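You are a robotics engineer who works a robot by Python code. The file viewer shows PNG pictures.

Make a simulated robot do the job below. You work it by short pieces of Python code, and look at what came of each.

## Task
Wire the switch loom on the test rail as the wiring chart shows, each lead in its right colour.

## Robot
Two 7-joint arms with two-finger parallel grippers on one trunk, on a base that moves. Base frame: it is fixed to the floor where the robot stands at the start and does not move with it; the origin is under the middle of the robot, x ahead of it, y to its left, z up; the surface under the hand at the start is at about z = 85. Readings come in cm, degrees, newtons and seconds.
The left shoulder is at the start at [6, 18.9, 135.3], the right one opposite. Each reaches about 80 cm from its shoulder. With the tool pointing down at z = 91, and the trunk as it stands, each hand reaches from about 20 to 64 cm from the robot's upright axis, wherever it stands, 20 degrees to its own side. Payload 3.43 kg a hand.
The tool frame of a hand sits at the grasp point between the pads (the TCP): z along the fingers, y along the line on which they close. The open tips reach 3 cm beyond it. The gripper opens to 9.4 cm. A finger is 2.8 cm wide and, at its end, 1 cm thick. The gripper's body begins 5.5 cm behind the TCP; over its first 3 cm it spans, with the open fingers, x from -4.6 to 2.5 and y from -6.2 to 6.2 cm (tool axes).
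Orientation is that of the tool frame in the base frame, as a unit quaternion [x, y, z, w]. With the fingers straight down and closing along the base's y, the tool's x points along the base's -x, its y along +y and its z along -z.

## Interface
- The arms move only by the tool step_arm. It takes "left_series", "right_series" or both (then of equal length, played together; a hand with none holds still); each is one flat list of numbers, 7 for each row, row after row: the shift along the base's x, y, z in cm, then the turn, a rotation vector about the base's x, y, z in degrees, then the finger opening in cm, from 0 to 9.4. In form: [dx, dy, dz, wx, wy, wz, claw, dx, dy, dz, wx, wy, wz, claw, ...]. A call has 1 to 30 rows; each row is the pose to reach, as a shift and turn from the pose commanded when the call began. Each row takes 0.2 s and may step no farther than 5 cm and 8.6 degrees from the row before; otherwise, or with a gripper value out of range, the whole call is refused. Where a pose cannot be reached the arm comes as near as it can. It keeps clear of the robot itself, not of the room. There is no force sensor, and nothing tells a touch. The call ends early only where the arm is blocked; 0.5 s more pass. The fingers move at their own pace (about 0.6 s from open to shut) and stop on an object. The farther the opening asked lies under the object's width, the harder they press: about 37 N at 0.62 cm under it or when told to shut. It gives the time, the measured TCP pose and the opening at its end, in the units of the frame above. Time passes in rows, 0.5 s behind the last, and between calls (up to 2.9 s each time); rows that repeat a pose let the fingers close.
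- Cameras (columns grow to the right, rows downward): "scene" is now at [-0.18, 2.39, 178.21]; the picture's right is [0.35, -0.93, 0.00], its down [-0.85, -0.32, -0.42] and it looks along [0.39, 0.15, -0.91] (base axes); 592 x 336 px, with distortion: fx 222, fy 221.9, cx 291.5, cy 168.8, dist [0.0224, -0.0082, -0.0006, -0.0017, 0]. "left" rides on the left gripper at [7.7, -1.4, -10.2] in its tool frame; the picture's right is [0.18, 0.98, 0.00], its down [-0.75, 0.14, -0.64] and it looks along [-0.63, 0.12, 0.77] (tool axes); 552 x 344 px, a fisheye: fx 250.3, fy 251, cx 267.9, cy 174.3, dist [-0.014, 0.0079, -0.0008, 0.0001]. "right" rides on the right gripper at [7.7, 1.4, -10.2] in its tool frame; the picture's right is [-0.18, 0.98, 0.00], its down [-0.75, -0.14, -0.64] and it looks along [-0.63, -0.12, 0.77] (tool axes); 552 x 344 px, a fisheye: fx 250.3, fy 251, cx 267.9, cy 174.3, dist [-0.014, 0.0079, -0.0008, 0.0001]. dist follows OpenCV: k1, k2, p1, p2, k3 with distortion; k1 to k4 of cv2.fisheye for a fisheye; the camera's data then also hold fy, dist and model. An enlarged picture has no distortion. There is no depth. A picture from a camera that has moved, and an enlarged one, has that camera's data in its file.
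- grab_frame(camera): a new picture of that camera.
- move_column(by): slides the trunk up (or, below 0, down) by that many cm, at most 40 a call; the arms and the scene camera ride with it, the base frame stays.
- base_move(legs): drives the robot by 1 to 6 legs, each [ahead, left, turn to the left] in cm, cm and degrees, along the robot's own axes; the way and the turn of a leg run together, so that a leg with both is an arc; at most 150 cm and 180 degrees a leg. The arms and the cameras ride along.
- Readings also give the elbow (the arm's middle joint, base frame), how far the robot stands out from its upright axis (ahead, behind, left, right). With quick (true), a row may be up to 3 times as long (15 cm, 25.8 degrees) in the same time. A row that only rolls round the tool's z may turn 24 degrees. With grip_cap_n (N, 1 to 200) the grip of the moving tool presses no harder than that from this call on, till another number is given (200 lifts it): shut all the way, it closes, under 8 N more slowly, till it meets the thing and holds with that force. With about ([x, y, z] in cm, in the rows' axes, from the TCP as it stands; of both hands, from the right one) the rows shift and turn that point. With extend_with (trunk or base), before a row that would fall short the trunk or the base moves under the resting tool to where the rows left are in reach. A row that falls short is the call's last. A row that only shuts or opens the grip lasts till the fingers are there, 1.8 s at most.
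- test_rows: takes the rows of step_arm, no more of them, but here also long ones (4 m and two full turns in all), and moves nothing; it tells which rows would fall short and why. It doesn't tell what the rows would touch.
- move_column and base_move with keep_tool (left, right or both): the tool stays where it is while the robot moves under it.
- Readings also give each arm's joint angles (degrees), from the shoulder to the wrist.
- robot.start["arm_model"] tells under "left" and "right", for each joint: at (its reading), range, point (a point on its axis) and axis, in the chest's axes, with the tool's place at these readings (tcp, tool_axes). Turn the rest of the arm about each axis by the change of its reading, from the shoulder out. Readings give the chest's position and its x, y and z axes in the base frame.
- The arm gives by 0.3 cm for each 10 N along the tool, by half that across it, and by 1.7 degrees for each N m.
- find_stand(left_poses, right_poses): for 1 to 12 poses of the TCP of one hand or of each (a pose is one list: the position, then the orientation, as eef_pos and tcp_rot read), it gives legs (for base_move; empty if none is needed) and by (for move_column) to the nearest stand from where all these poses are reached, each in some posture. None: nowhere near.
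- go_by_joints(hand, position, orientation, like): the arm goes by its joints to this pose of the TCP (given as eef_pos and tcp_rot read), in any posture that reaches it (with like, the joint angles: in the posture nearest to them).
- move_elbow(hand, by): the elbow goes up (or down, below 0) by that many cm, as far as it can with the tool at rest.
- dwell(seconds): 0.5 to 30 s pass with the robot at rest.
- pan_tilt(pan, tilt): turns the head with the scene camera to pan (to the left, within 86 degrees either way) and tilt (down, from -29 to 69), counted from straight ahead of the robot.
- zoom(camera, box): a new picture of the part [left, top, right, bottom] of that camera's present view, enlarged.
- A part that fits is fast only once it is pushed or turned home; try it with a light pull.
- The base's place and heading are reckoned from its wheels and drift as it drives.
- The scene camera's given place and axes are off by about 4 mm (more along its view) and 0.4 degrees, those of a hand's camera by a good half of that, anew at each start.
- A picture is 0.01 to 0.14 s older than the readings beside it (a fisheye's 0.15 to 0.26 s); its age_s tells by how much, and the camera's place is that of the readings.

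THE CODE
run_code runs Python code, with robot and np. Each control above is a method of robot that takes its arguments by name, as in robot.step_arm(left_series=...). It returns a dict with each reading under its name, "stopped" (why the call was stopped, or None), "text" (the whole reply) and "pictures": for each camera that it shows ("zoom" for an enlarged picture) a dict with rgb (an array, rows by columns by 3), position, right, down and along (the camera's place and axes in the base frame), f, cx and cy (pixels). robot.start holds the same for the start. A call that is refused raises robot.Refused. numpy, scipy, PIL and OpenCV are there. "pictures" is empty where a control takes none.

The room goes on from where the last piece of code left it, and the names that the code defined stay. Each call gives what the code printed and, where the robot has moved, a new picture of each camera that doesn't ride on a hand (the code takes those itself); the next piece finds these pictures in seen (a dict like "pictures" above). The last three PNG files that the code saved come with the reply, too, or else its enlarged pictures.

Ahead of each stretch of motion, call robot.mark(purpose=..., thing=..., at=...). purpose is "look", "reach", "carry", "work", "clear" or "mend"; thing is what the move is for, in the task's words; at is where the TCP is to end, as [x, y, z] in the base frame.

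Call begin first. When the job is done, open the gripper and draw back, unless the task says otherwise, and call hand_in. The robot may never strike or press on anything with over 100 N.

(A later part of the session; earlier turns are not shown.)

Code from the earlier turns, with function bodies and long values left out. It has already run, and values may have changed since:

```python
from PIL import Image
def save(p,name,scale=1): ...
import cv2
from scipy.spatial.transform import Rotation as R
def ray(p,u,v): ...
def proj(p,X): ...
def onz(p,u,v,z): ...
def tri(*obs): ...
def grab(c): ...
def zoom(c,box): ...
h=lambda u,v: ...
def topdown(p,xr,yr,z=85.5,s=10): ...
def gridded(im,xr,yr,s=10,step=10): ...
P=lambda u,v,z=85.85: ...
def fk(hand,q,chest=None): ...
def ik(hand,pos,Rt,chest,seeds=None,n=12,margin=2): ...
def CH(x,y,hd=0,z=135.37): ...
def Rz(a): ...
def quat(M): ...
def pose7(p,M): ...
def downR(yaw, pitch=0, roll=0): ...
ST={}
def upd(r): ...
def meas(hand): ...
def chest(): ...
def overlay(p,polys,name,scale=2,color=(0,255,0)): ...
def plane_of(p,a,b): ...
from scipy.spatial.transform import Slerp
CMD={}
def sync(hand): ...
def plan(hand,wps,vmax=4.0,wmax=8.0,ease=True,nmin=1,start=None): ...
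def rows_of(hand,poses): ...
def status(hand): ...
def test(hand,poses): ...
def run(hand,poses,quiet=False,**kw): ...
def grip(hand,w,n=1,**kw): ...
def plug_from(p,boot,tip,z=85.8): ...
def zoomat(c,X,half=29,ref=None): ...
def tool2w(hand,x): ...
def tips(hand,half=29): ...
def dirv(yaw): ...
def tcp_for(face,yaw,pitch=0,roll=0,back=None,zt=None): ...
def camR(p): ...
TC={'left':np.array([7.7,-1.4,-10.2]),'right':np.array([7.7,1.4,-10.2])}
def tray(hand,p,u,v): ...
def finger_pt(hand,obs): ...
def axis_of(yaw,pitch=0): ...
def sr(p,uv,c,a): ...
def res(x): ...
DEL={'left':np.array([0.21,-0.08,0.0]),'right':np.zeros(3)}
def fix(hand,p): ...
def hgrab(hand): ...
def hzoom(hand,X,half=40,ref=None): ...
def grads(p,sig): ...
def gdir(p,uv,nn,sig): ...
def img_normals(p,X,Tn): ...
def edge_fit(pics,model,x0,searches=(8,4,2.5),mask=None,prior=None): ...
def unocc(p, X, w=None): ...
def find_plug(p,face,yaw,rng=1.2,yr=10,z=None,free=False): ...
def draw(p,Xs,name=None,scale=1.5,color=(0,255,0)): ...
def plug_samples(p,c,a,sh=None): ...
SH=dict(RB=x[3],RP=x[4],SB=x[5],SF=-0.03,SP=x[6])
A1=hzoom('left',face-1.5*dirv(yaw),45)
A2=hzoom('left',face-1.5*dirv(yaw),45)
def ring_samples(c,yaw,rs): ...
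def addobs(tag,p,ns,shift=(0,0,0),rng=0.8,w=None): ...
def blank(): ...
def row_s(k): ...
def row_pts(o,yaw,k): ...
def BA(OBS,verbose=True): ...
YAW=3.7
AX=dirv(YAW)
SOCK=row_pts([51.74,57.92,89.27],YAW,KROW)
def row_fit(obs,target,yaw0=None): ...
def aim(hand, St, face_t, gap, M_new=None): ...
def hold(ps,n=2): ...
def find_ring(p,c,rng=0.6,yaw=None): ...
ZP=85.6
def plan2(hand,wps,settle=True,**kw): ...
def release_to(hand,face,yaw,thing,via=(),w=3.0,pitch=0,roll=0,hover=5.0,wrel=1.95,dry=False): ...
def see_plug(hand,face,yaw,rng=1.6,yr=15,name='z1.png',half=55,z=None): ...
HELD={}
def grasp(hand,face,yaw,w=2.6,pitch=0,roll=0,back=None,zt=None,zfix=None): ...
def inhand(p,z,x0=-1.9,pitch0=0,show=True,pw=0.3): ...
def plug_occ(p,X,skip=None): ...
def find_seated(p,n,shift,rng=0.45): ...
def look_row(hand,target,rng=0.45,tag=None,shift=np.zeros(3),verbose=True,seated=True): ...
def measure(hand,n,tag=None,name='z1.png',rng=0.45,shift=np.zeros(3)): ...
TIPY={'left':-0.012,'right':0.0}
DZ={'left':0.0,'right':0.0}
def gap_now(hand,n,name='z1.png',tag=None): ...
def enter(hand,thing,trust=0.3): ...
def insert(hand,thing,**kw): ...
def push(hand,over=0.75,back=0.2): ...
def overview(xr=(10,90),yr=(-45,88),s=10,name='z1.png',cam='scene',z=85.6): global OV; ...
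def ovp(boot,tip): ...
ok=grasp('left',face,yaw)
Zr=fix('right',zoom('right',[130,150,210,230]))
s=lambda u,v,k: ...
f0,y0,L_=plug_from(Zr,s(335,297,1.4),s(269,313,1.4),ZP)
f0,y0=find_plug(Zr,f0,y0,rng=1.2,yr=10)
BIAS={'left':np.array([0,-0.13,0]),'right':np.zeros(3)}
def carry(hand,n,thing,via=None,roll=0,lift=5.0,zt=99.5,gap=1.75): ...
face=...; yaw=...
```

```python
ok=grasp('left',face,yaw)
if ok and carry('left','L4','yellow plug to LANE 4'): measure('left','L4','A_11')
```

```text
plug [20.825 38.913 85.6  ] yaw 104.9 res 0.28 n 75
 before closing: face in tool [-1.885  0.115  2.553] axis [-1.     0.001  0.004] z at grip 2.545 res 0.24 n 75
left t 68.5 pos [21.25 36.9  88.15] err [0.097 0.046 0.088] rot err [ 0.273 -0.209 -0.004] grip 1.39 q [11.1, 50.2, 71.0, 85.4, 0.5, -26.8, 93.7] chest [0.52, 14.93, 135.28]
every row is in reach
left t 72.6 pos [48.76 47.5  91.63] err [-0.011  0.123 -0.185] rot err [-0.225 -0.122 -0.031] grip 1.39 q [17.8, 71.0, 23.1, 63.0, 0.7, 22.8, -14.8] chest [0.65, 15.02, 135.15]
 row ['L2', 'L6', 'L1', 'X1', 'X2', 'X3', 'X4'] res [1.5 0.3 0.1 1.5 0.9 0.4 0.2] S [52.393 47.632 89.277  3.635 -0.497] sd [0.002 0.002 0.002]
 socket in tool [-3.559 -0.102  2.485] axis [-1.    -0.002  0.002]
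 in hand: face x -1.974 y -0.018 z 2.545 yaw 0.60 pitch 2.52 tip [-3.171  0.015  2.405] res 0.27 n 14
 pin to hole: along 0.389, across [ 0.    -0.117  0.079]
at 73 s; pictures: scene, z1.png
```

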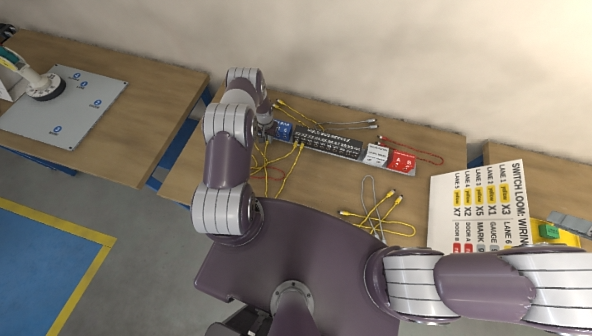

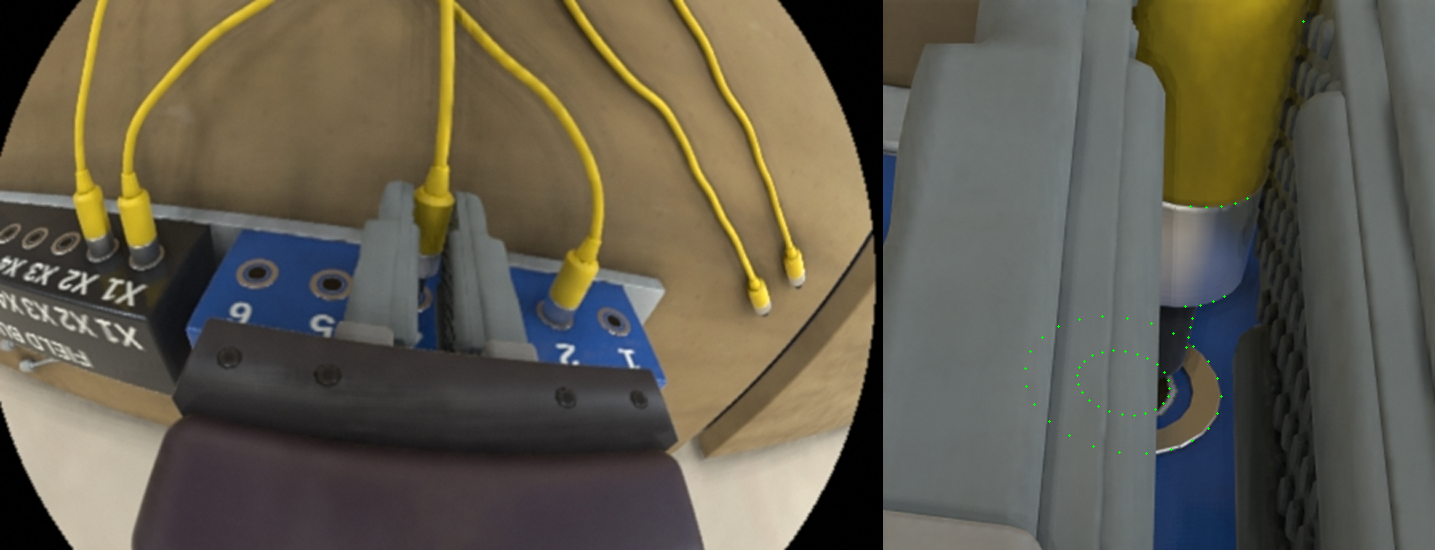

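```python
def rear_samples(p,c,a,rs):
    v=p['position']-c; v=v-(v@a)*a; v/=np.linalg.norm(v); n=np.cross(a,v); X=[];Tn=[]
    for s_,r,phs in ((rs[0],SH['RB'],np.linspace(-55,55,13)),(rs[1],rs[2],np.r_[np.linspace(108,128,4),-np.linspace(108,128,4)]),(rs[3],rs[4],np.linspace(-50,50,7))):
        for ph in np.radians(phs):
            X.append(c+s_*a+r*(np.cos(ph)*v+np.sin(ph)*n));Tn.append(-np.sin(ph)*v+np.cos(ph)*n)
    for sd in (-1,1):
        for t in np.linspace(0.15,0.9,6):
            X.append(c+(-3.5+t*(-0.9))*a+sd*(0.42-0.14*t)*n); Tn.append(-0.9*a-sd*0.14*n)
    return np.array(X),np.array(Tn)
fA,yA=find_plug(A1,[32.745,74.2,85.475],53.65,rng=0.2,yr=2.5,z=85.475)
x,e,n=edge_fit([A1],lambda p,x:plug_samples(p,x[:3],axis_of(x[3])),[*fA,yA],searches=(4,2.5),mask=unocc); cA,aA=x[:3],axis_of(x[3])
rs,e,n=edge_fit([A1],lambda p,r:rear_samples(p,cA,aA,[r[0],r[1],0.55,r[2],0.28]),[-3.2,-3.44,-4.41],searches=(7,4,3),mask=unocc); print(rs,e,n)
RS=[rs[0],rs[1],0.55,rs[2],0.28]
B1=hzoom('left',tool2w('left',[-0.6,0,2.5]),48); c,a,X=inhand(B1,HELD['left']['z'],HELD['left']['x'])
Image.fromarray(np.hstack([draw(A1,[rear_samples(A1,cA,aA,RS)[0]],scale=1.3),draw(B1,[X,rear_samples(B1,B1['T']+B1['Rt']@c,B1['Rt']@a,RS)[0]],scale=1.3)])).save('z1.png')
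```

```text
plug [32.745 74.2   85.475] yaw 53.6 res 0.24 n 75
[-3.171 -3.368 -4.381] 0.25000000000002726 39
 in hand: face x -1.963 y -0.034 z 2.545 yaw 0.73 pitch 2.58 tip [-3.16   0.006  2.402] res 0.37 n 15
at 73 s; pictures: z1.png
```

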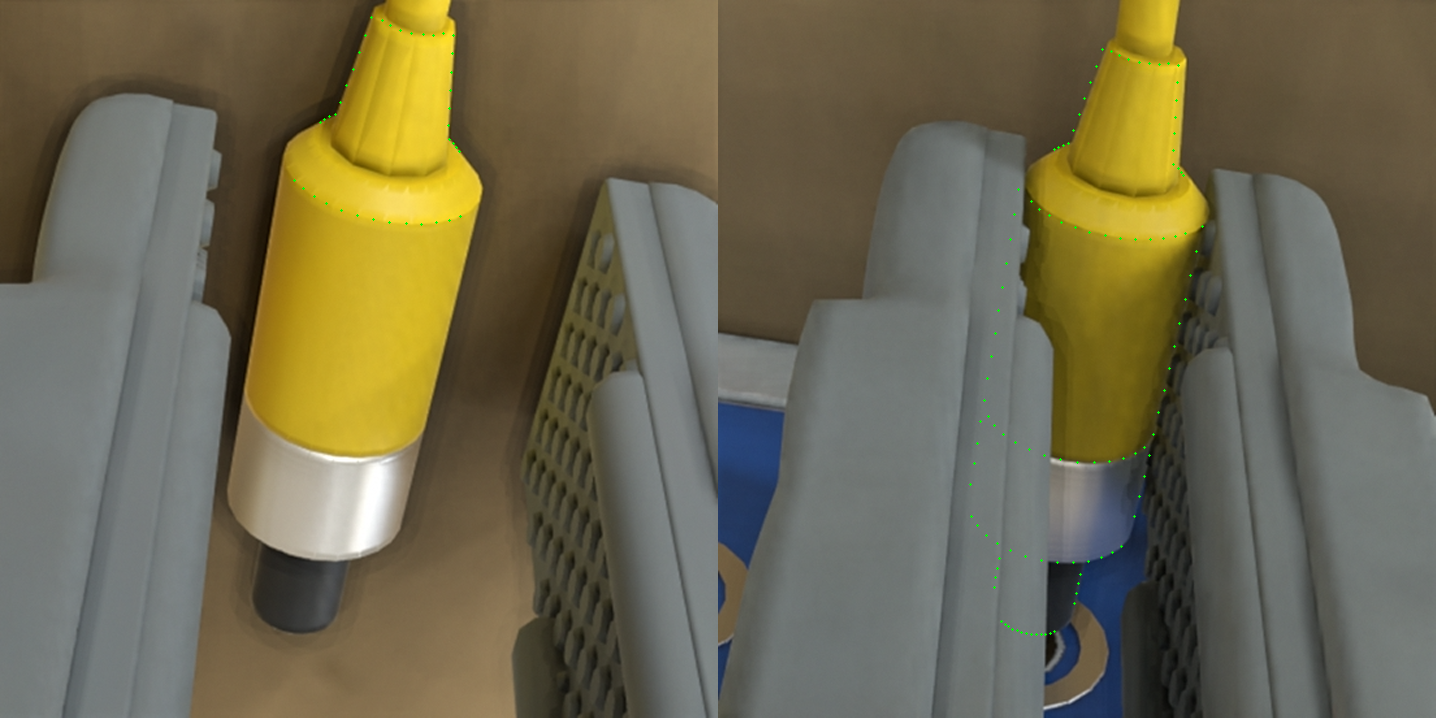

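```python
def unocc_fine(p,X):
    w=ST[p['hand']+'_gripper_width']; Xt=(X-p['T'])@p['Rt']; o=TC[p['hand']]+DEL[p['hand']]
    t=np.linspace(0,0.995,160)[None,:,None]; Q=o+(Xt[:,None]-o)*t; ay=np.abs(Q[...,1]); zz=Q[...,2]
    inner=np.where((zz<0.95)&(Q[...,0]>0.8),w/2-0.19,w/2+0.06)
    return ~((np.abs(Q[...,0])<1.42)&(zz<3.0)&(ay>inner)&(ay<2.6)).any(1)
def inhand(p,z,x0=-1.9,pitch0=0,show=True,pw=0.2,zw=40):
    def pose(x):
        a=np.array([-np.cos(np.radians(x[4])),np.sin(np.radians(x[3])),-np.sin(np.radians(x[4]))]); a/=np.linalg.norm(a)
        c=np.array([0,x[1],x[2]])+a*(-x[0]); return c,a
    def model(p,x):
        c,a=pose(x); c=p['T']+p['Rt']@c; a=p['Rt']@a
        X1,T1=plug_samples(p,c,a); X2,T2=rear_samples(p,c,a,RS); return np.r_[X1,X2],np.r_[T1,T2]
    best=(-1,)
    for xx in np.arange(x0-0.4,x0+0.4,0.03):
        for pp in (-4,-2,0,2,4):
            X,Tn=model(p,[xx,-0.01,z,0,pitch0+pp]); uv,nn=img_normals(p,X,Tn); ok=unocc_fine(p,X)
            sc=np.sqrt(gdir(p,uv[None],nn[None],2.0))[0][ok].mean()
            if sc>best[0]: best=(sc,[xx,-0.01,z,0,pitch0+pp])
    x,e,n=edge_fit([p],model,best[1],searches=(5,3.5,2.5),mask=unocc_fine,prior=lambda x:[(x[2]-z)*zw,x[1]*10,x[3]*0.5,(x[4]-pitch0)*pw])
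    c,a=pose(x); tip=c+1.2*a
    if show: print(' in hand: face x %.3f y %.3f z %.3f yaw %.2f pitch %.2f'%tuple(x),'tip',tip,'res %.2f n %d'%(e,n))
    X=model(p,x)[0]
    return c,a,X[unocc_fine(p,X)]
def measure(hand,n,tag=None,name='z1.png',rng=0.45,shift=np.zeros(3)):
    G,St,at,x=look_row(hand,n,tag=tag,rng=rng,shift=shift); Hd=HELD[hand]; Hd['shift']=shift
    B1=hzoom(hand,G['T']+G['Rt']@[-0.9,0,2.5],46,G); c,a,X=inhand(B1,Hd['z'],Hd['x'],Hd['pitch'])
    d=St-(c+1.2*a); al=d@at; print(' pin to hole: along %.3f, across'%al,d-al*at)
    Image.fromarray(np.hstack([cv2.resize(G['rgb'],(883,550),interpolation=cv2.INTER_CUBIC),draw(B1,[X,ring_samples(x[:3],YAW,[0.95,0.449])[0]],scale=1)[:550]])).save(name)
    Hd.update(St=St,at=at,c=c,a=a,n=n)
inhand(B1,HELD['left']['z'],HELD['left']['x'],zw=1)
A2['w']=1.36; inhand(A2,2.505,-1.96); inhand(A2,2.505,-1.96,zw=1)
measure('left','L4')
```

```text
in hand: face x -1.904 y -0.024 z 2.466 yaw 0.14 pitch 2.29 tip [-3.102 -0.017  2.342] res 0.46 n 69
 in hand: face x -1.934 y -0.017 z 2.468 yaw -0.35 pitch -0.01 tip [-3.134 -0.036  2.469] res 0.31 n 69
 in hand: face x -1.927 y -0.018 z 2.458 yaw -0.35 pitch -0.09 tip [-3.127 -0.037  2.463] res 0.31 n 69
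 row ['L2', 'L6', 'L1', 'X1', 'X2', 'X3', 'X4'] res [1.5 0.3 0.1 1.5 0.9 0.5 0.2] S [52.393 47.632 89.277  3.634 -0.498] sd [0.002 0.002 0.002]
 socket in tool [-3.559 -0.102  2.485] axis [-1.    -0.002  0.002]
 in hand: face x -1.924 y -0.018 z 2.493 yaw 0.20 pitch 2.60 tip [-3.121 -0.007  2.351] res 0.37 n 62
 pin to hole: along 0.439, across [ 0.    -0.094  0.133]
at 73 s; pictures: z1.png
```

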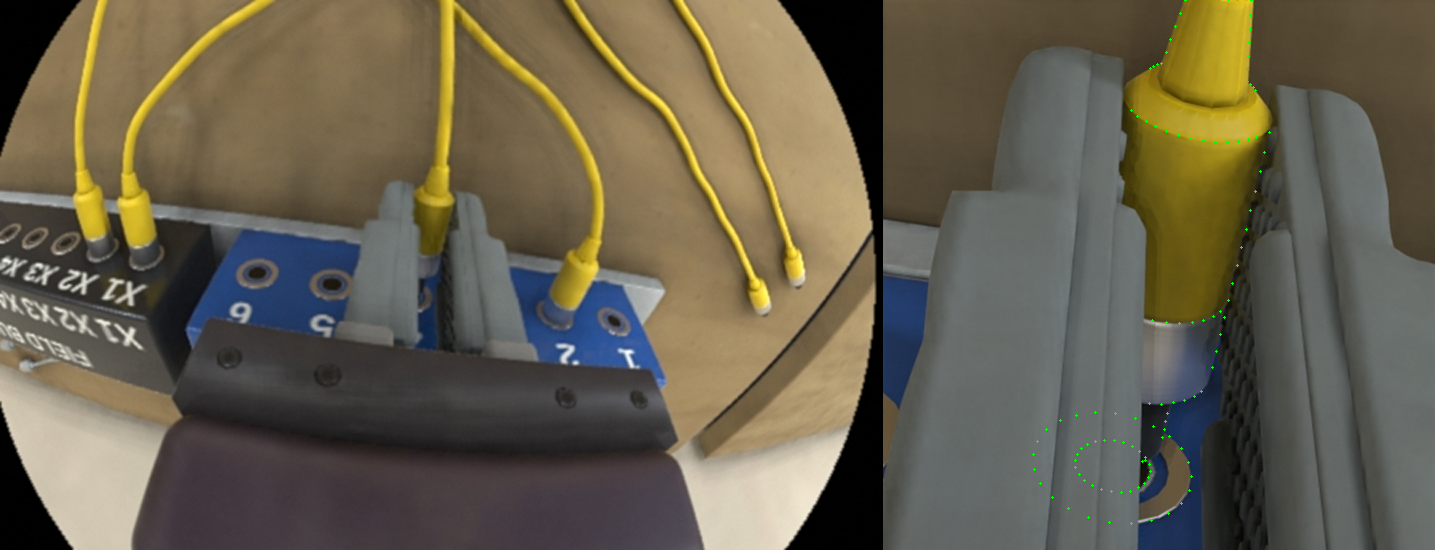

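```python
def measure(hand,n,tag=None,name='z1.png',rng=0.45,shift=np.zeros(3)):
    G,St,at,x=look_row(hand,n,tag=tag,rng=rng,shift=shift); Hd=HELD[hand]; Hd['shift']=shift
    B1=hzoom(hand,G['T']+G['Rt']@[-0.9,0,2.5],46,G); c,a,X=inhand(B1,Hd['z']-0.03,Hd['x'],-Hd['pitch'])
    c=c+[-0.015,0,0.025]
    d=St-(c+1.2*a); al=d@at; print(' pin to hole: along %.3f, across'%al,d-al*at)
    Image.fromarray(np.hstack([cv2.resize(G['rgb'],(883,550),interpolation=cv2.INTER_CUBIC),draw(B1,[X,ring_samples(x[:3],YAW,[0.95,0.449])[0]],scale=1)[:550]])).save(name)
    Hd.update(St=St,at=at,c=c,a=a,n=n)
def enter(hand,thing,trust=0.5):
    Hd=HELD[hand]; n=Hd['n']; p0,M,_=CMD[hand]; a,at=Hd['a'],Hd['at']
    w=np.cross(a,at); w[0]=0; w[2]=0 if abs(w[2])<np.radians(1.0) else w[2]*0.7
    if abs(w[1])<np.radians(0.8): w[1]=0
    Q=R.from_rotvec(w).as_matrix(); M2=M@Q
    tip=Hd['c']+1.2*a; tip[1]=TIPY[hand]+trust*(tip[1]-TIPY[hand]); tip[2]+=DZ[hand]
    d=Hd['St']-Q@tip; al=d@at; lat=M@(d-al*at); ax=M@at; ax=(ax+AX)/np.linalg.norm(ax+AX)
    Hd['flush']=p0+lat+(al+1.2)*ax; Hd['ax']=ax; F=Hd['flush']
    robot.mark(purpose='work',thing=thing,at=[float(v) for v in F])
    print(' lateral',lat,'turn',np.degrees(w))
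    run(hand,[(p0+lat+0.2*al*ax,M2,0.0),(p0+lat+0.7*al*ax,M2,0.0),(F-0.85*ax,M2,0.0),(F-0.7*ax,M2,0.0),(F-0.7*ax,M2,0.0)],quiet=True)
    return gap_now(hand,n)
measure('left','L4')
insert('left','yellow plug into LANE 4')
Zr=fix('right',zoom('right',[110,110,200,200])); save(Zr,'z2.png',1.4)
```

```text
row ['L2', 'L6', 'L1', 'X1', 'X2', 'X3', 'X4'] res [1.5 0.3 0.1 1.5 0.9 0.5 0.2] S [52.393 47.632 89.277  3.633 -0.499] sd [0.002 0.002 0.002]
 socket in tool [-3.559 -0.102  2.485] axis [-1.    -0.002  0.002]
 in hand: face x -1.927 y -0.017 z 2.496 yaw 0.20 pitch 2.61 tip [-3.124 -0.006  2.354] res 0.39 n 63
 pin to hole: along 0.421, across [ 0.    -0.096  0.105]
 lateral [ 0.006 -0.092  0.043] turn [0.    2.745 0.   ]
 gap 0.994 across [-0.001  0.021  0.016] socket in tool [-2.934  0.008  2.401]
left t 75.6 pos [50.6  47.58 91.89] err [0.288 0.198 0.034] rot err [ 0.212 -0.215  0.079] grip 1.39 q [16.7, 75.1, 19.3, 57.7, -1.3, 30.3, -11.9] chest [0.89, 15.15, 135.33]
 gap -0.001 across [-0.001  0.009  0.013] socket in tool [-1.939 -0.001  2.447]
 SEATED L4
at 76 s; pictures: scene, z1.png, z2.png
```

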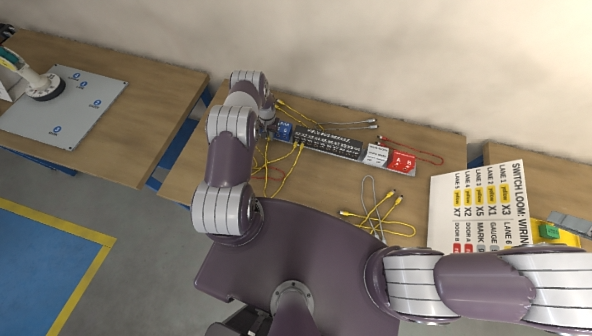

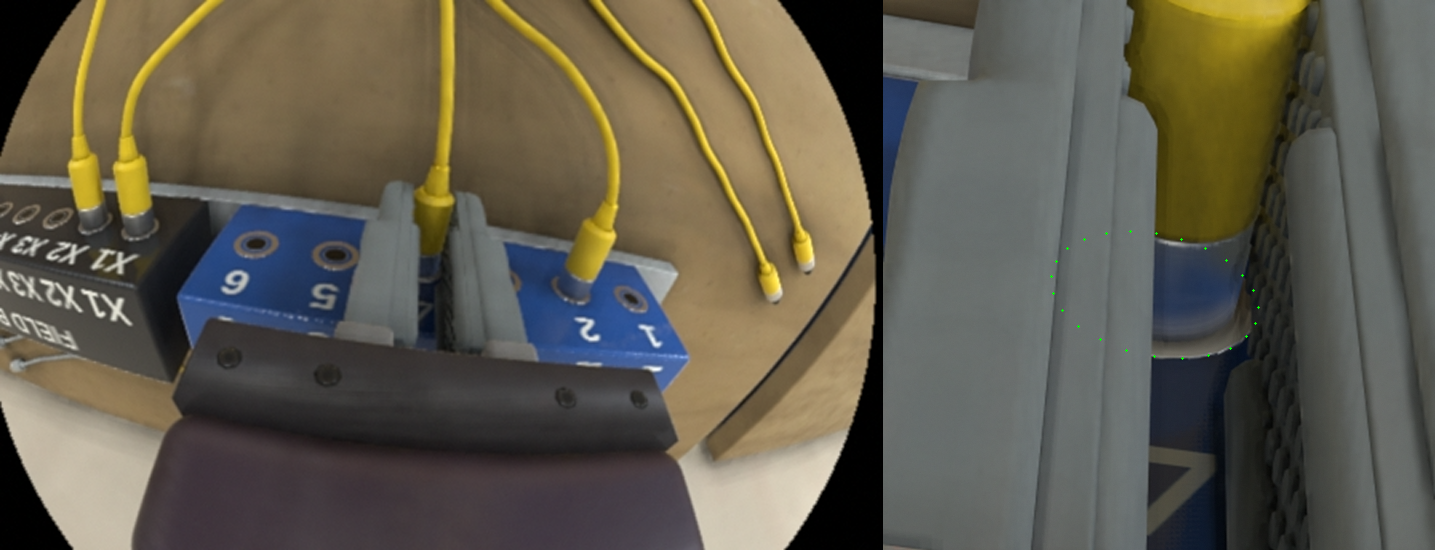

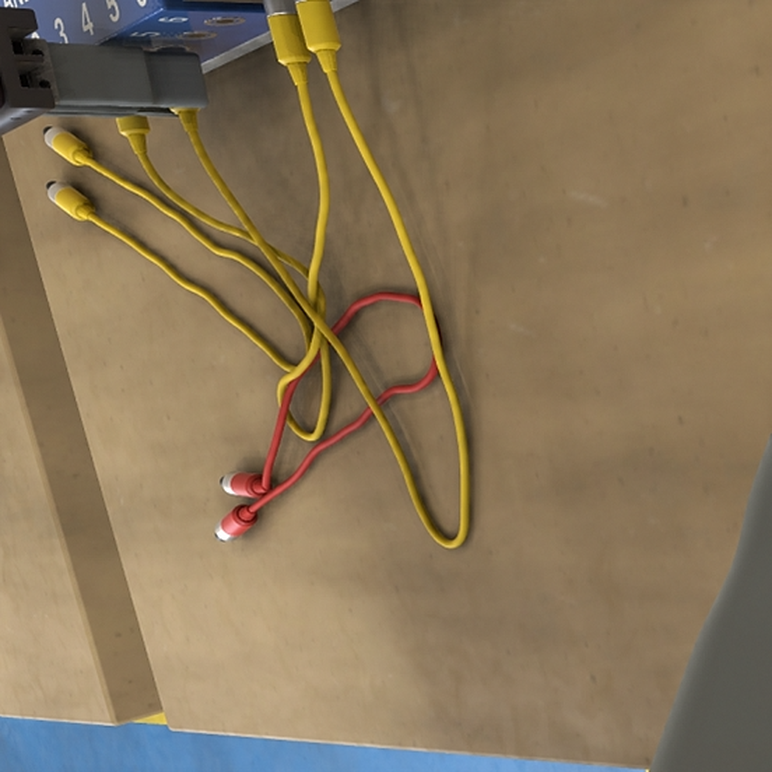

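```python
print(plug_from(Zr,s(272,486,1.4),s(221,481,1.4),ZP))
f0,y0,L_=plug_from(Zr,s(256,507,1.4),s(217,538,1.4),ZP); print(f0,y0,L_)
f0,y0=find_plug(Zr,f0,y0,rng=1.2,yr=10); f0=f0+[-0.2,-0.9,0]
if release_to('left',f0,y0,'red lead for DOOR A'): face,yaw=see_plug('left',f0,y0)
```

```text
(array([27.287, 63.375, 85.6  ]), np.float64(87.65523053960266), np.float64(6.9561161444389175))
[23.816 66.063 85.6  ] 108.27614811597776 7.072524803442209
plug [24.064 65.243 85.6  ] yaw 108.6 res 0.48 n 75
every row is in reach
left t 80.3 pos [24.36 62.59 93.06] err [-0.11   0.048 -0.01 ] rot err [0.227 0.119 0.051] grip 2.98 q [57.8, 54.8, 37.3, 84.5, -1.9, 3.2, 52.5] chest [0.63, 15.16, 135.16]
plug [24.313 63.721 85.6  ] yaw 109.7 res 0.25 n 75
 level [ 24.301  63.736  85.58  109.728] 0.26 75
 free [ 24.294  63.751  85.554 109.71    0.222] 0.27 75
 by command frame [24.242 63.655 85.695]
at 80 s; pictures: scene, z1.png
```

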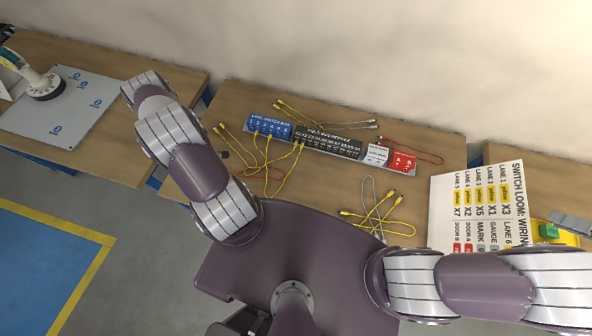

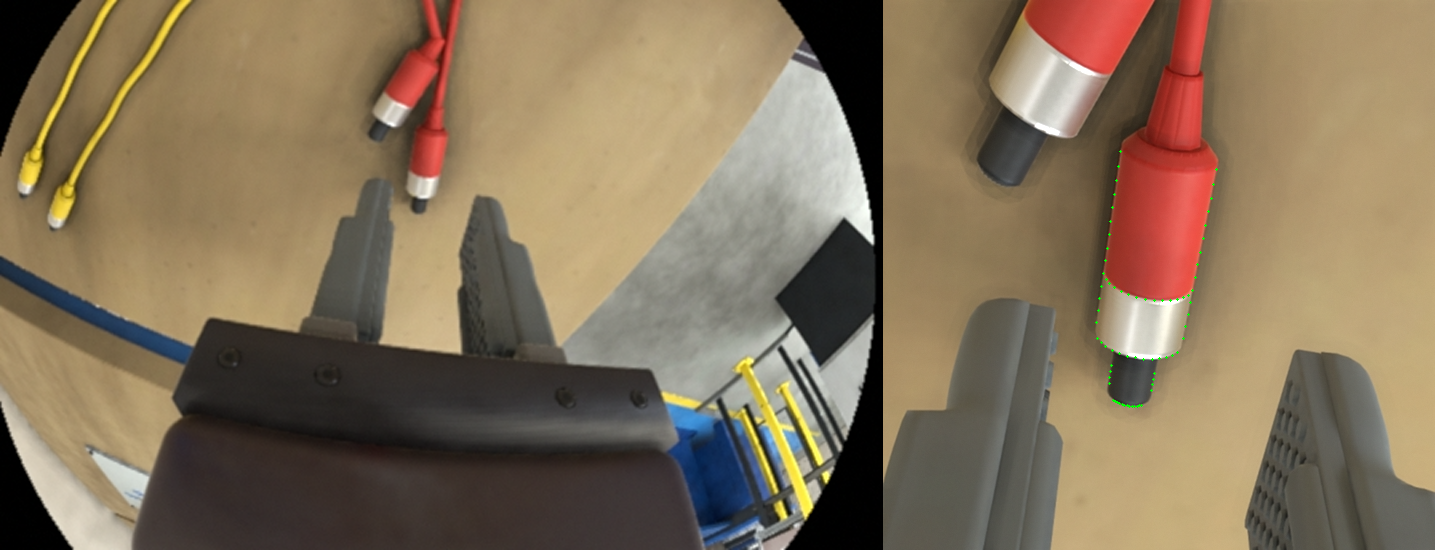

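```python
G=hgrab('left'); Z=hzoom('left',face-2.5*dirv(yaw),55,G)
f1,y1=find_plug(Z,face,yaw,0.4,5)
fo,yo,_=plug_from(G,s(440,38,1.6),s(377,140,1.6),ZP); fo,yo=find_plug(Z,fo,yo,0.8,10)
def plug_outline(f,y):
    a=dirv(y);n=dirv(y+90); return np.array([f+s_*a+sd*r*n for s_,r in [(k,0.75) for k in np.linspace(-3.3,0,12)]+[(k,0.38) for k in np.linspace(0,1.2,6)]+[(k,.4) for k in (-3.6,-4,-4.4)] for sd in (-1,0,1)])
def rel(X,f,y): return np.stack([(X-f)@dirv(y),(X-f)@dirv(y+90)],1)
o=rel(plug_outline(fo,yo),f1,y1); print(o[o[:,0]>-4.2].round(2).tolist()); blank()
```

```text
plug [24.308 63.723 85.6  ] yaw 109.8 res 0.25 n 75
plug [27.488 61.175 85.6  ] yaw 86.8 res 0.25 n 75
[[-4.01, -1.08], [-4.03, -1.89], [-3.73, -1.2], [-4.05, -2.7], [-3.75, -2.01], [-3.46, -1.32], [-3.77, -2.82], [-3.48, -2.13], [-3.18, -1.44], [-3.62, -2.48], [-3.48, -2.13], [-3.33, -1.78], [-3.4, -2.57], [-3.25, -2.22], [-3.11, -1.87], [-3.18, -2.66], [-3.03, -2.31], [-2.89, -1.97], [-2.96, -2.76], [-2.81, -2.41], [-2.66, -2.06], [-2.74, -2.85], [-2.59, -2.5], [-2.44, -2.15], [-2.52, -2.95], [-2.37, -2.6], [-2.22, -2.25]]
at 80 s; pictures: b.png
```

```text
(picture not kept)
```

```python
ok=grasp('left',face,yaw,w=2.1,back=1.8)
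print(ok)
if ok:
    p0,M0,_=CMD['left']
    robot.mark(purpose='carry',thing='red plug to DOOR A',at=[float(v) for v in SOCK['A']-1.8*AX+[0,0,2.5]])
    ps=plan('left',[(p0+[0,0,6],M0),(np.array([27,50,102]),downR(60)),(np.array([31,28,105]),downR(-10)),(np.array([35,10,105]),downR(-40))],vmax=3.5,wmax=7.5)
    if 'every row' in test('left',ps): run('left',ps)
    Zr=fix('right',zoom('right',[100,90,230,220])); save(Zr,'z2.png',1.6)
```

```text
STOPPED stopped in row 5 (left hand): the arm was blocked; the commanded pose is now the measured one []
left t 81.7 pos [25.08 62.25 89.03] err [0.23  0.289 0.928] rot err [ 0.347 -0.104  0.063] grip 2.18 q [56.6, 62.3, 37.8, 77.6, -0.9, 1.9, 53.9] chest [0.56, 15.02, 135.19]
False
at 82 s; pictures: scene
```

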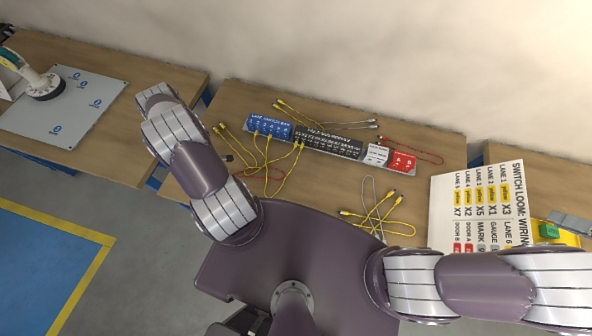

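```python
G=hgrab('left'); Z=hzoom('left',tool2w('left',[0.5,-0.7,3]),60,G); save(Z,'z1.png',1.7); print(CMD['left'][0],G['T'])
```

```text
[25.08 62.25 89.03] [25.051 62.397 88.934]
at 82 s; pictures: z1.png
```

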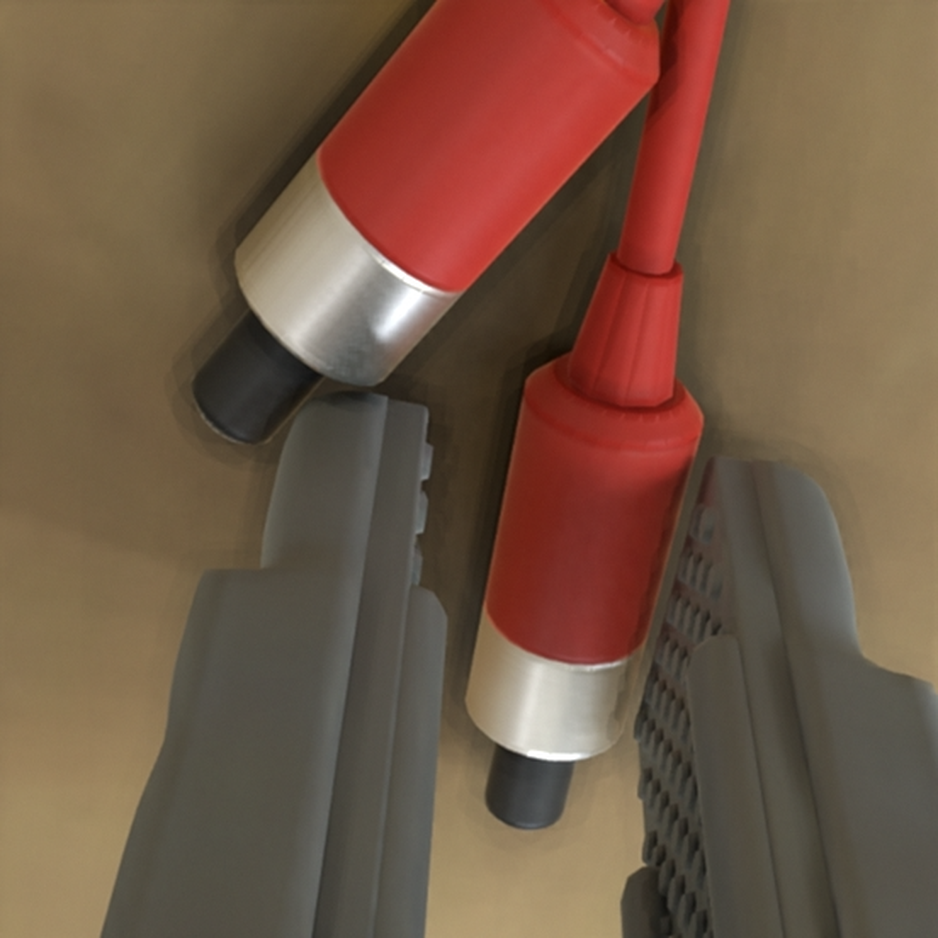

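```python
Z2=hzoom('left',face-1.2*dirv(yaw),42,G); Z2['w']=2.18
f,y=find_plug(Z2,face,yaw,0.8,7.5)
x,e,n=edge_fit([Z2],lambda p,x:plug_samples(p,x[:3],axis_of(x[3],x[4])),[*f,y,0],searches=(8,5,3,2.5),mask=unocc); print(x,e,n)
ft=(x[:3]-G['T'])@G['Rt']; print('target in tool',ft,G['Rt'].T@axis_of(x[3],x[4])); xt=x.copy()
Z3=hzoom('left',fo-1.2*dirv(yo),50,G)
fo2,yo2,_=plug_from(Z,s(640,10,1.7),s(228,425,1.7),ZP); fo2,yo2=find_plug(Z3,fo2,yo2,0.8,10)
x,e,n=edge_fit([Z3],lambda p,x:plug_samples(p,x[:3],axis_of(x[3],x[4])),[*fo2,yo2,0],searches=(12,8,5,3,2.5),mask=unocc); print(x,e,n)
ao=axis_of(x[3],x[4]); print('other in tool: face',(x[:3]-G['T'])@G['Rt'],'tip',(x[:3]+1.2*ao-G['T'])@G['Rt'])
Image.fromarray(np.hstack([draw(Z2,[plug_samples(Z2,xt[:3],axis_of(xt[3],xt[4]))[0]],scale=1),draw(Z3,[plug_samples(Z3,x[:3],ao)[0]],scale=1)])).save('z1.png')
```

```text
plug [24.171 63.872 85.6  ] yaw 110.0 res 0.33 n 73
[ 24.132  63.947  85.497 110.156   0.684] 0.25983593109772213 71
target in tool [-1.748  0.353  3.448] [-1.     0.007 -0.006]
plug [27.742 61.502 85.6  ] yaw 78.3 res 0.52 n 59
[27.735 61.447 85.625 78.842 -2.866] 0.02725934315999276 71
other in tool: face [ 1.823 -2.192  3.306] tip [ 0.795 -2.808  3.375]
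at 82 s; pictures: z1.png
```

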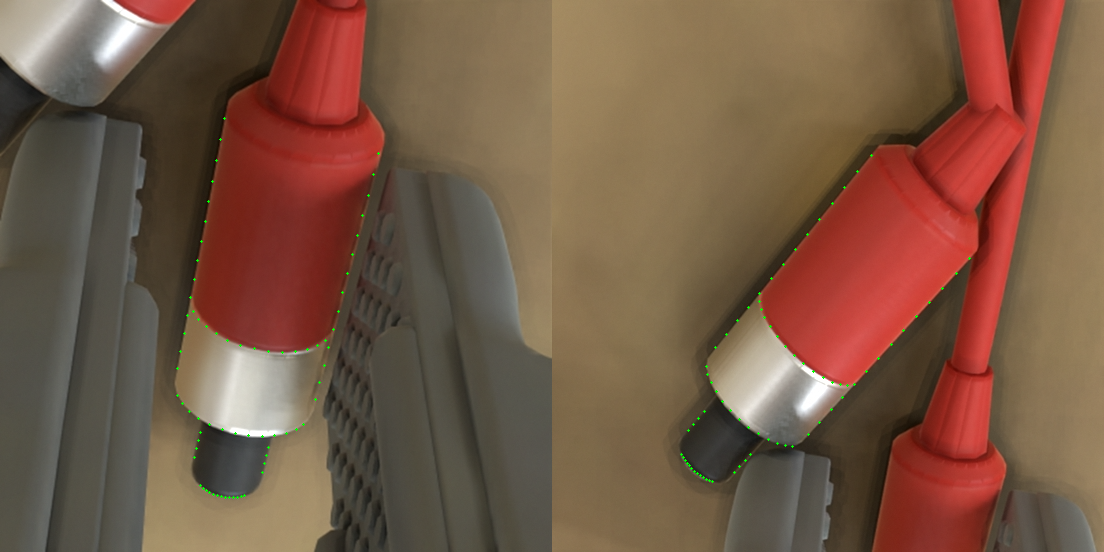

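```python
p0,M0,_=CMD['left']
robot.mark(purpose='mend',thing='red plug',at=[float(v) for v in p0+M0@[-0.03,0.35,0.96]])
p1=p0+M0@[-0.03,0.36,0.1]; p2=p0+M0@[-0.03,0.35,0.96]
def close_on(hand,face,yaw,pitch=0):
    A1=hzoom(hand,np.array(face)-1.2*dirv(yaw),40); A1['w']=ST[hand+'_gripper_width']
    f,y=find_plug(A1,face,yaw,rng=0.5,yr=5)
    x,e,n=edge_fit([A1],lambda p,x:plug_samples(p,x[:3],axis_of(x[3])),[*f,y],searches=(8,5,3,2.5),mask=unocc,prior=lambda x:[(x[2]-f[2])*2])
    ft=(x[:3]-A1['T'])@A1['Rt']; at=A1['Rt'].T@dirv(x[3]); zc=ft[2]-at[2]*ft[0]/at[0]
    print(' before closing: face in tool',ft,'axis',at,'z at grip %.3f res %.2f n %d'%(zc,e,n))
    i1=draw(A1,[plug_samples(A1,x[:3],dirv(x[3]))[0]],scale=1)
    if abs(ft[1])>0.55 or n<25 or e>0.6 or zc>2.68:
        Image.fromarray(i1).save('z1.png'); print('NOT CLOSING'); return False
    grip(hand,0.0,grip_cap_n=40)
    HELD[hand]=dict(z=zc,pitch=pitch,x=ft[0]/np.cos(np.radians(pitch)),img=i1)
    return 1.25<ST[hand+'_gripper_width']<1.5
ok=run('left',[(p1,M0,2.1),((p1+p2)/2,M0,2.1),(p2,M0,2.1),(p2,M0,2.1)]) and close_on('left',xt[:3],xt[3])
print(ok)
if ok:
    p0,M0,_=CMD['left']
    robot.mark(purpose='carry',thing='red plug to DOOR A',at=[float(v) for v in SOCK['A']-1.8*AX+[0,0,2.5]])
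    ps=plan('left',[(p0+[-0.7,0.3,6],M0),(np.array([26,50,102]),downR(60)),(np.array([31,28,105]),downR(-10)),(np.array([35,10,105]),downR(-40))],vmax=3.5,wmax=7.5)
    if 'every row' in test('left',ps): run('left',ps)
    Zr=fix('right',zoom('right',[100,90,230,220])); save(Zr,'z2.png',1.6)
```

```text
left t 82.7 pos [24.61 62.15 88.1 ] err [-0.132 -0.016  0.031] rot err [0. 0. 0.] grip 2.18 q [57.2, 64.0, 38.0, 76.2, -1.7, 1.5, 54.1] chest [0.55, 15.03, 135.19]
plug [24.453 63.821 85.6  ] yaw 110.2 res 0.42 n 43
 before closing: face in tool [-1.556 -0.14   2.632] axis [-1.     0.006  0.006] z at grip 2.623 res 0.27 n 55
left t 83.3 pos [24.6  62.12 88.09] err [-0.142 -0.046  0.021] rot err [0. 0. 0.] grip 1.37 q [57.1, 63.9, 38.2, 76.2, -2.1, 1.5, 54.5] chest [0.53, 15.03, 135.19]
True
every row is in reach
left t 89.0 pos [ 34.73   9.99 104.89] err [-0.27 -0.01 -0.11] rot err [-0.039 -0.108  0.122] grip 1.37 q [-40.4, 38.6, 29.9, 94.9, 0.3, 16.3, 0.0] chest [0.71, 14.92, 135.59]
at 89 s; pictures: scene, z2.png
```

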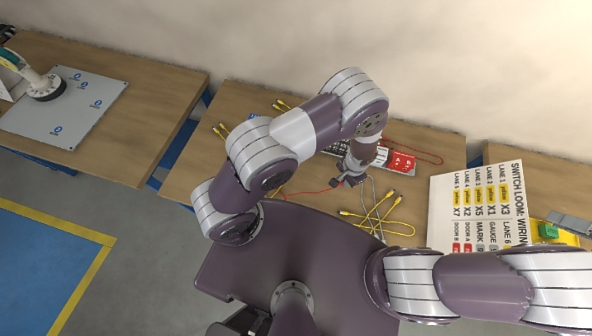

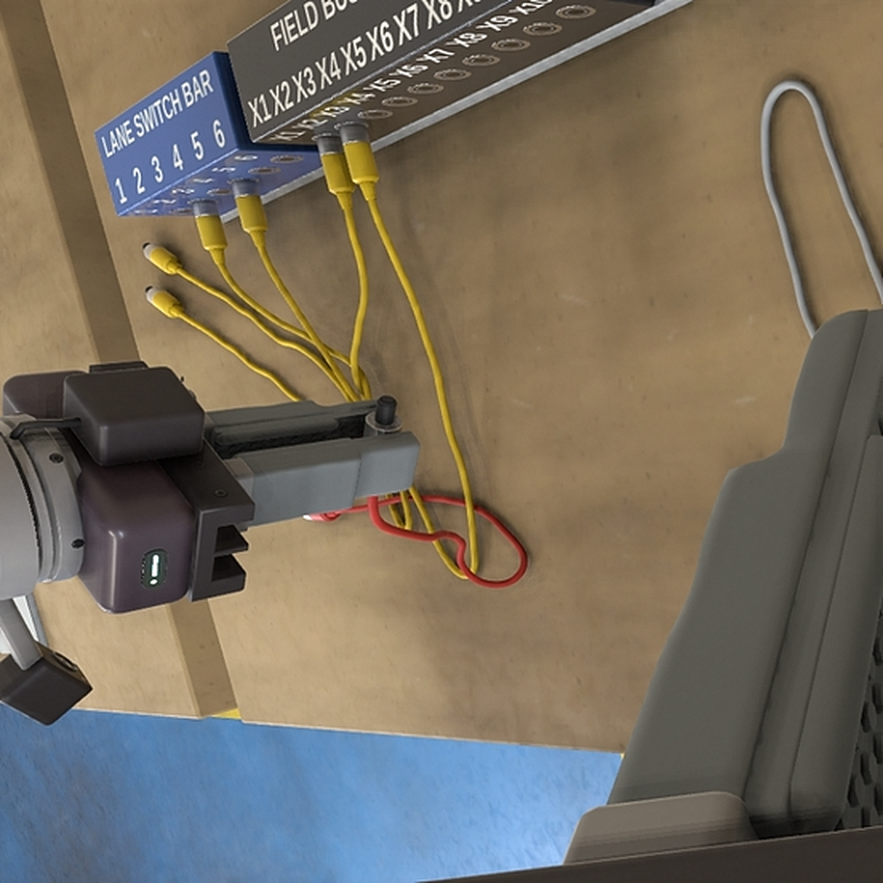

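```python
r=upd(robot.base_move(legs=[[2.5,-17,0]])); print(r['stopped'],ST['robot x, y, heading'],ST['chest position'],ST['chest axes'])
sync('left');sync('right'); CMD['left']=(CMD['left'][0],CMD['left'][1],0.0); status('left')
overview(xr=(10,70),yr=(-30,80))
Zr=fix('right',zoom('right',[110,90,220,200])); save(Zr,'z2.png',1.6)
```

```text
None [3.32, -2.11, 0.1] [3.27, -2.0, 135.4] [[1.0, 0.0044, -0.0004], [-0.0044, 1.0, -0.0006], [0.0004, 0.0006, 1.0]]
left t 90.9 pos [ 37.59  -6.95 105.04] err [0. 0. 0.] rot err [0. 0. 0.] grip 1.37 q [-40.2, 38.6, 29.9, 94.9, 0.5, 16.3, -0.1] chest [3.27, -2.0, 135.4]
at 91 s; pictures: scene, z1.png, z2.png
```

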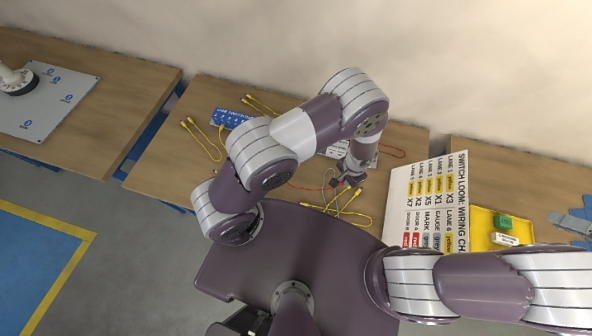

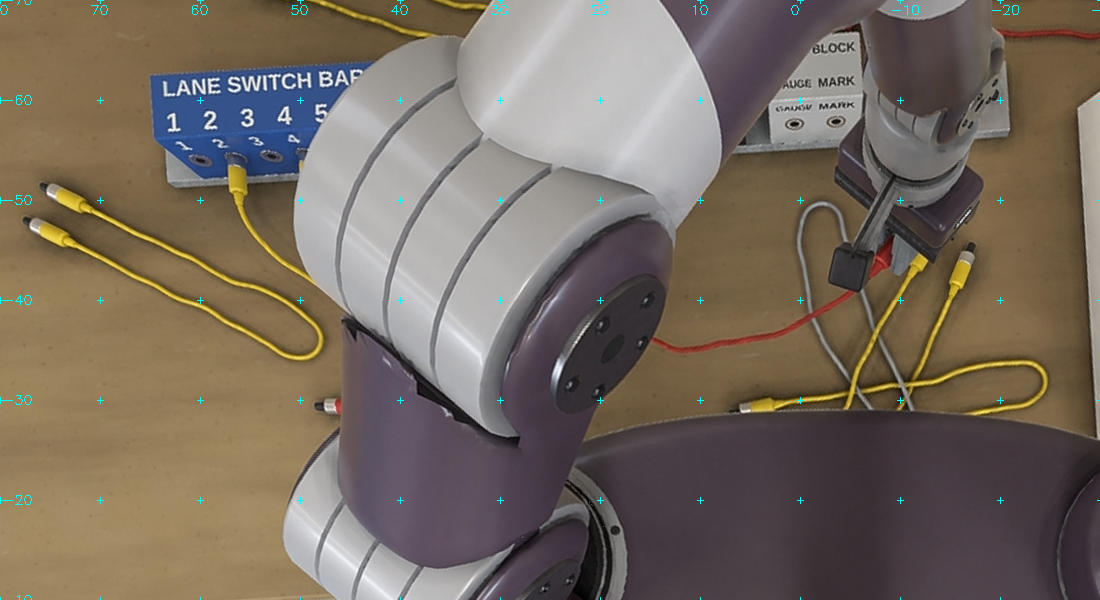

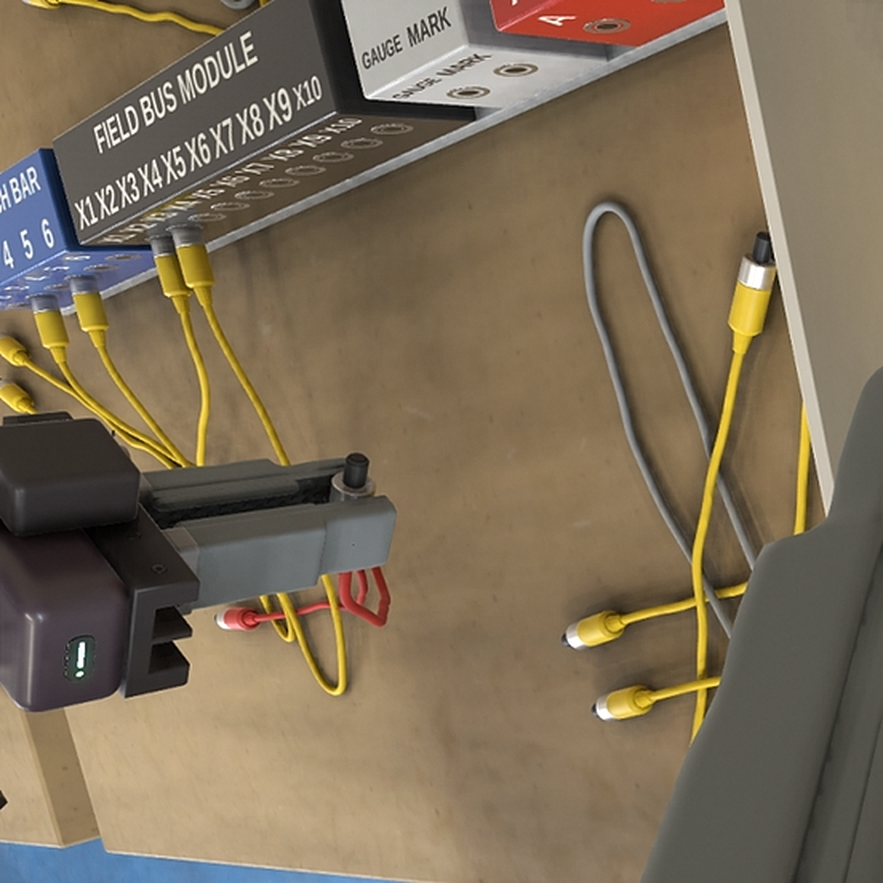

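```python
ps=plan2('left',[(np.array([43,-17,117.]),downR(-45,12))],vmax=3.0)
if 'every row' in test('left',ps): run('left',ps)
Zr=fix('right',zoom('right',[110,100,220,210])); save(Zr,'z2.png',1.6)
save(hgrab('left'),'left.png',1.6)
```

```text
every row is in reach
left t 94.0 pos [ 42.97 -17.33 117.01] err [-0.03 -0.33  0.01] rot err [ 0.169 -0.107  0.348] grip 1.37 q [-45.5, 33.3, 19.8, 86.6, -0.5, 28.2, 0.9] chest [3.32, -2.42, 135.51]
at 94 s; pictures: scene, z2.png, left.png
```

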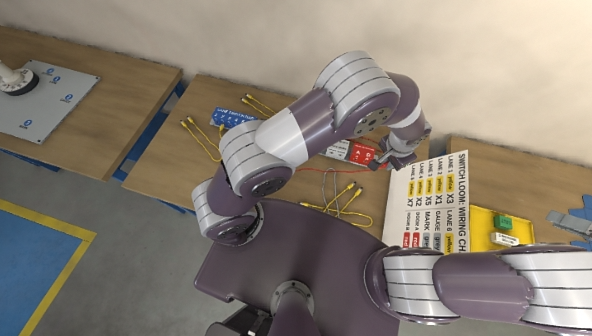

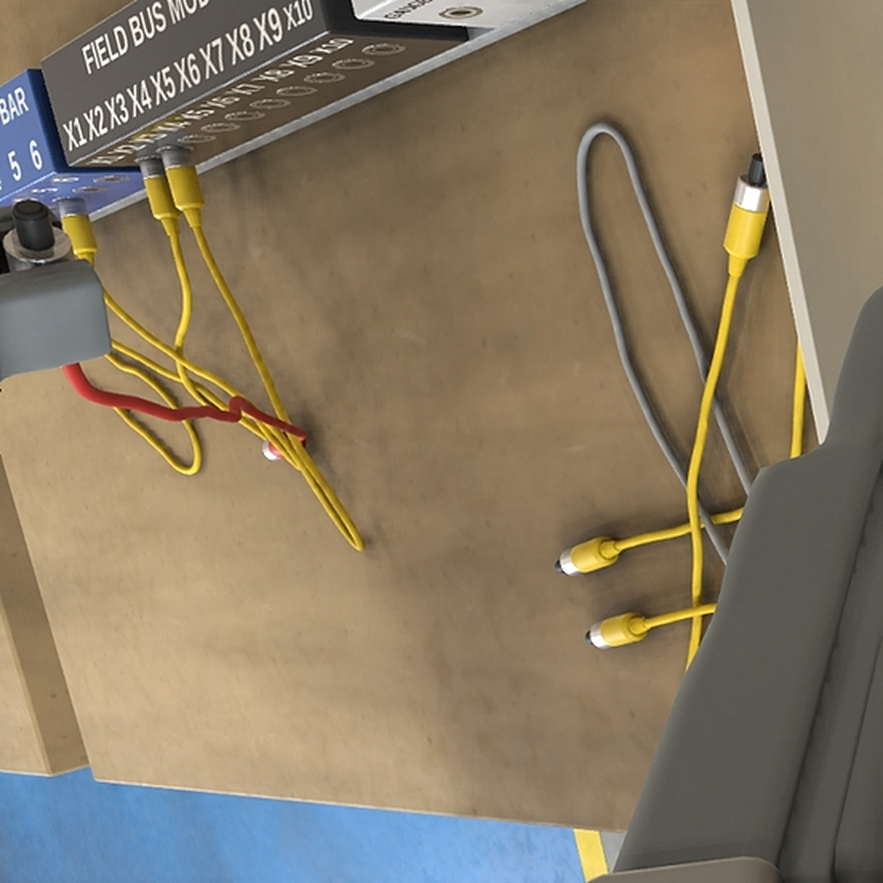

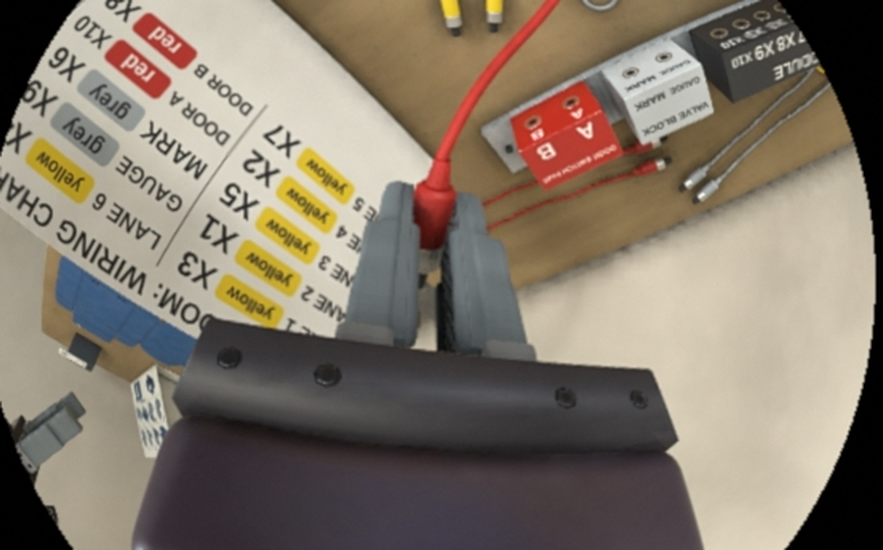

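```python
Xs=onz(Zr,*s(280,450,1.6),86); print(Xs)
Zq=hzoom('right',Xs,22); save(Zq,'z1.png',1.6)
Sg=grab('scene'); print(proj(Sg,Xs)); Zq2=zoomat('scene',Xs,35); save(Zq2,'z2.png',1.5)
```

```text
[35.426 35.816 86.   ]
[243.856 167.701]
at 94 s; pictures: z1.png, z2.png
```

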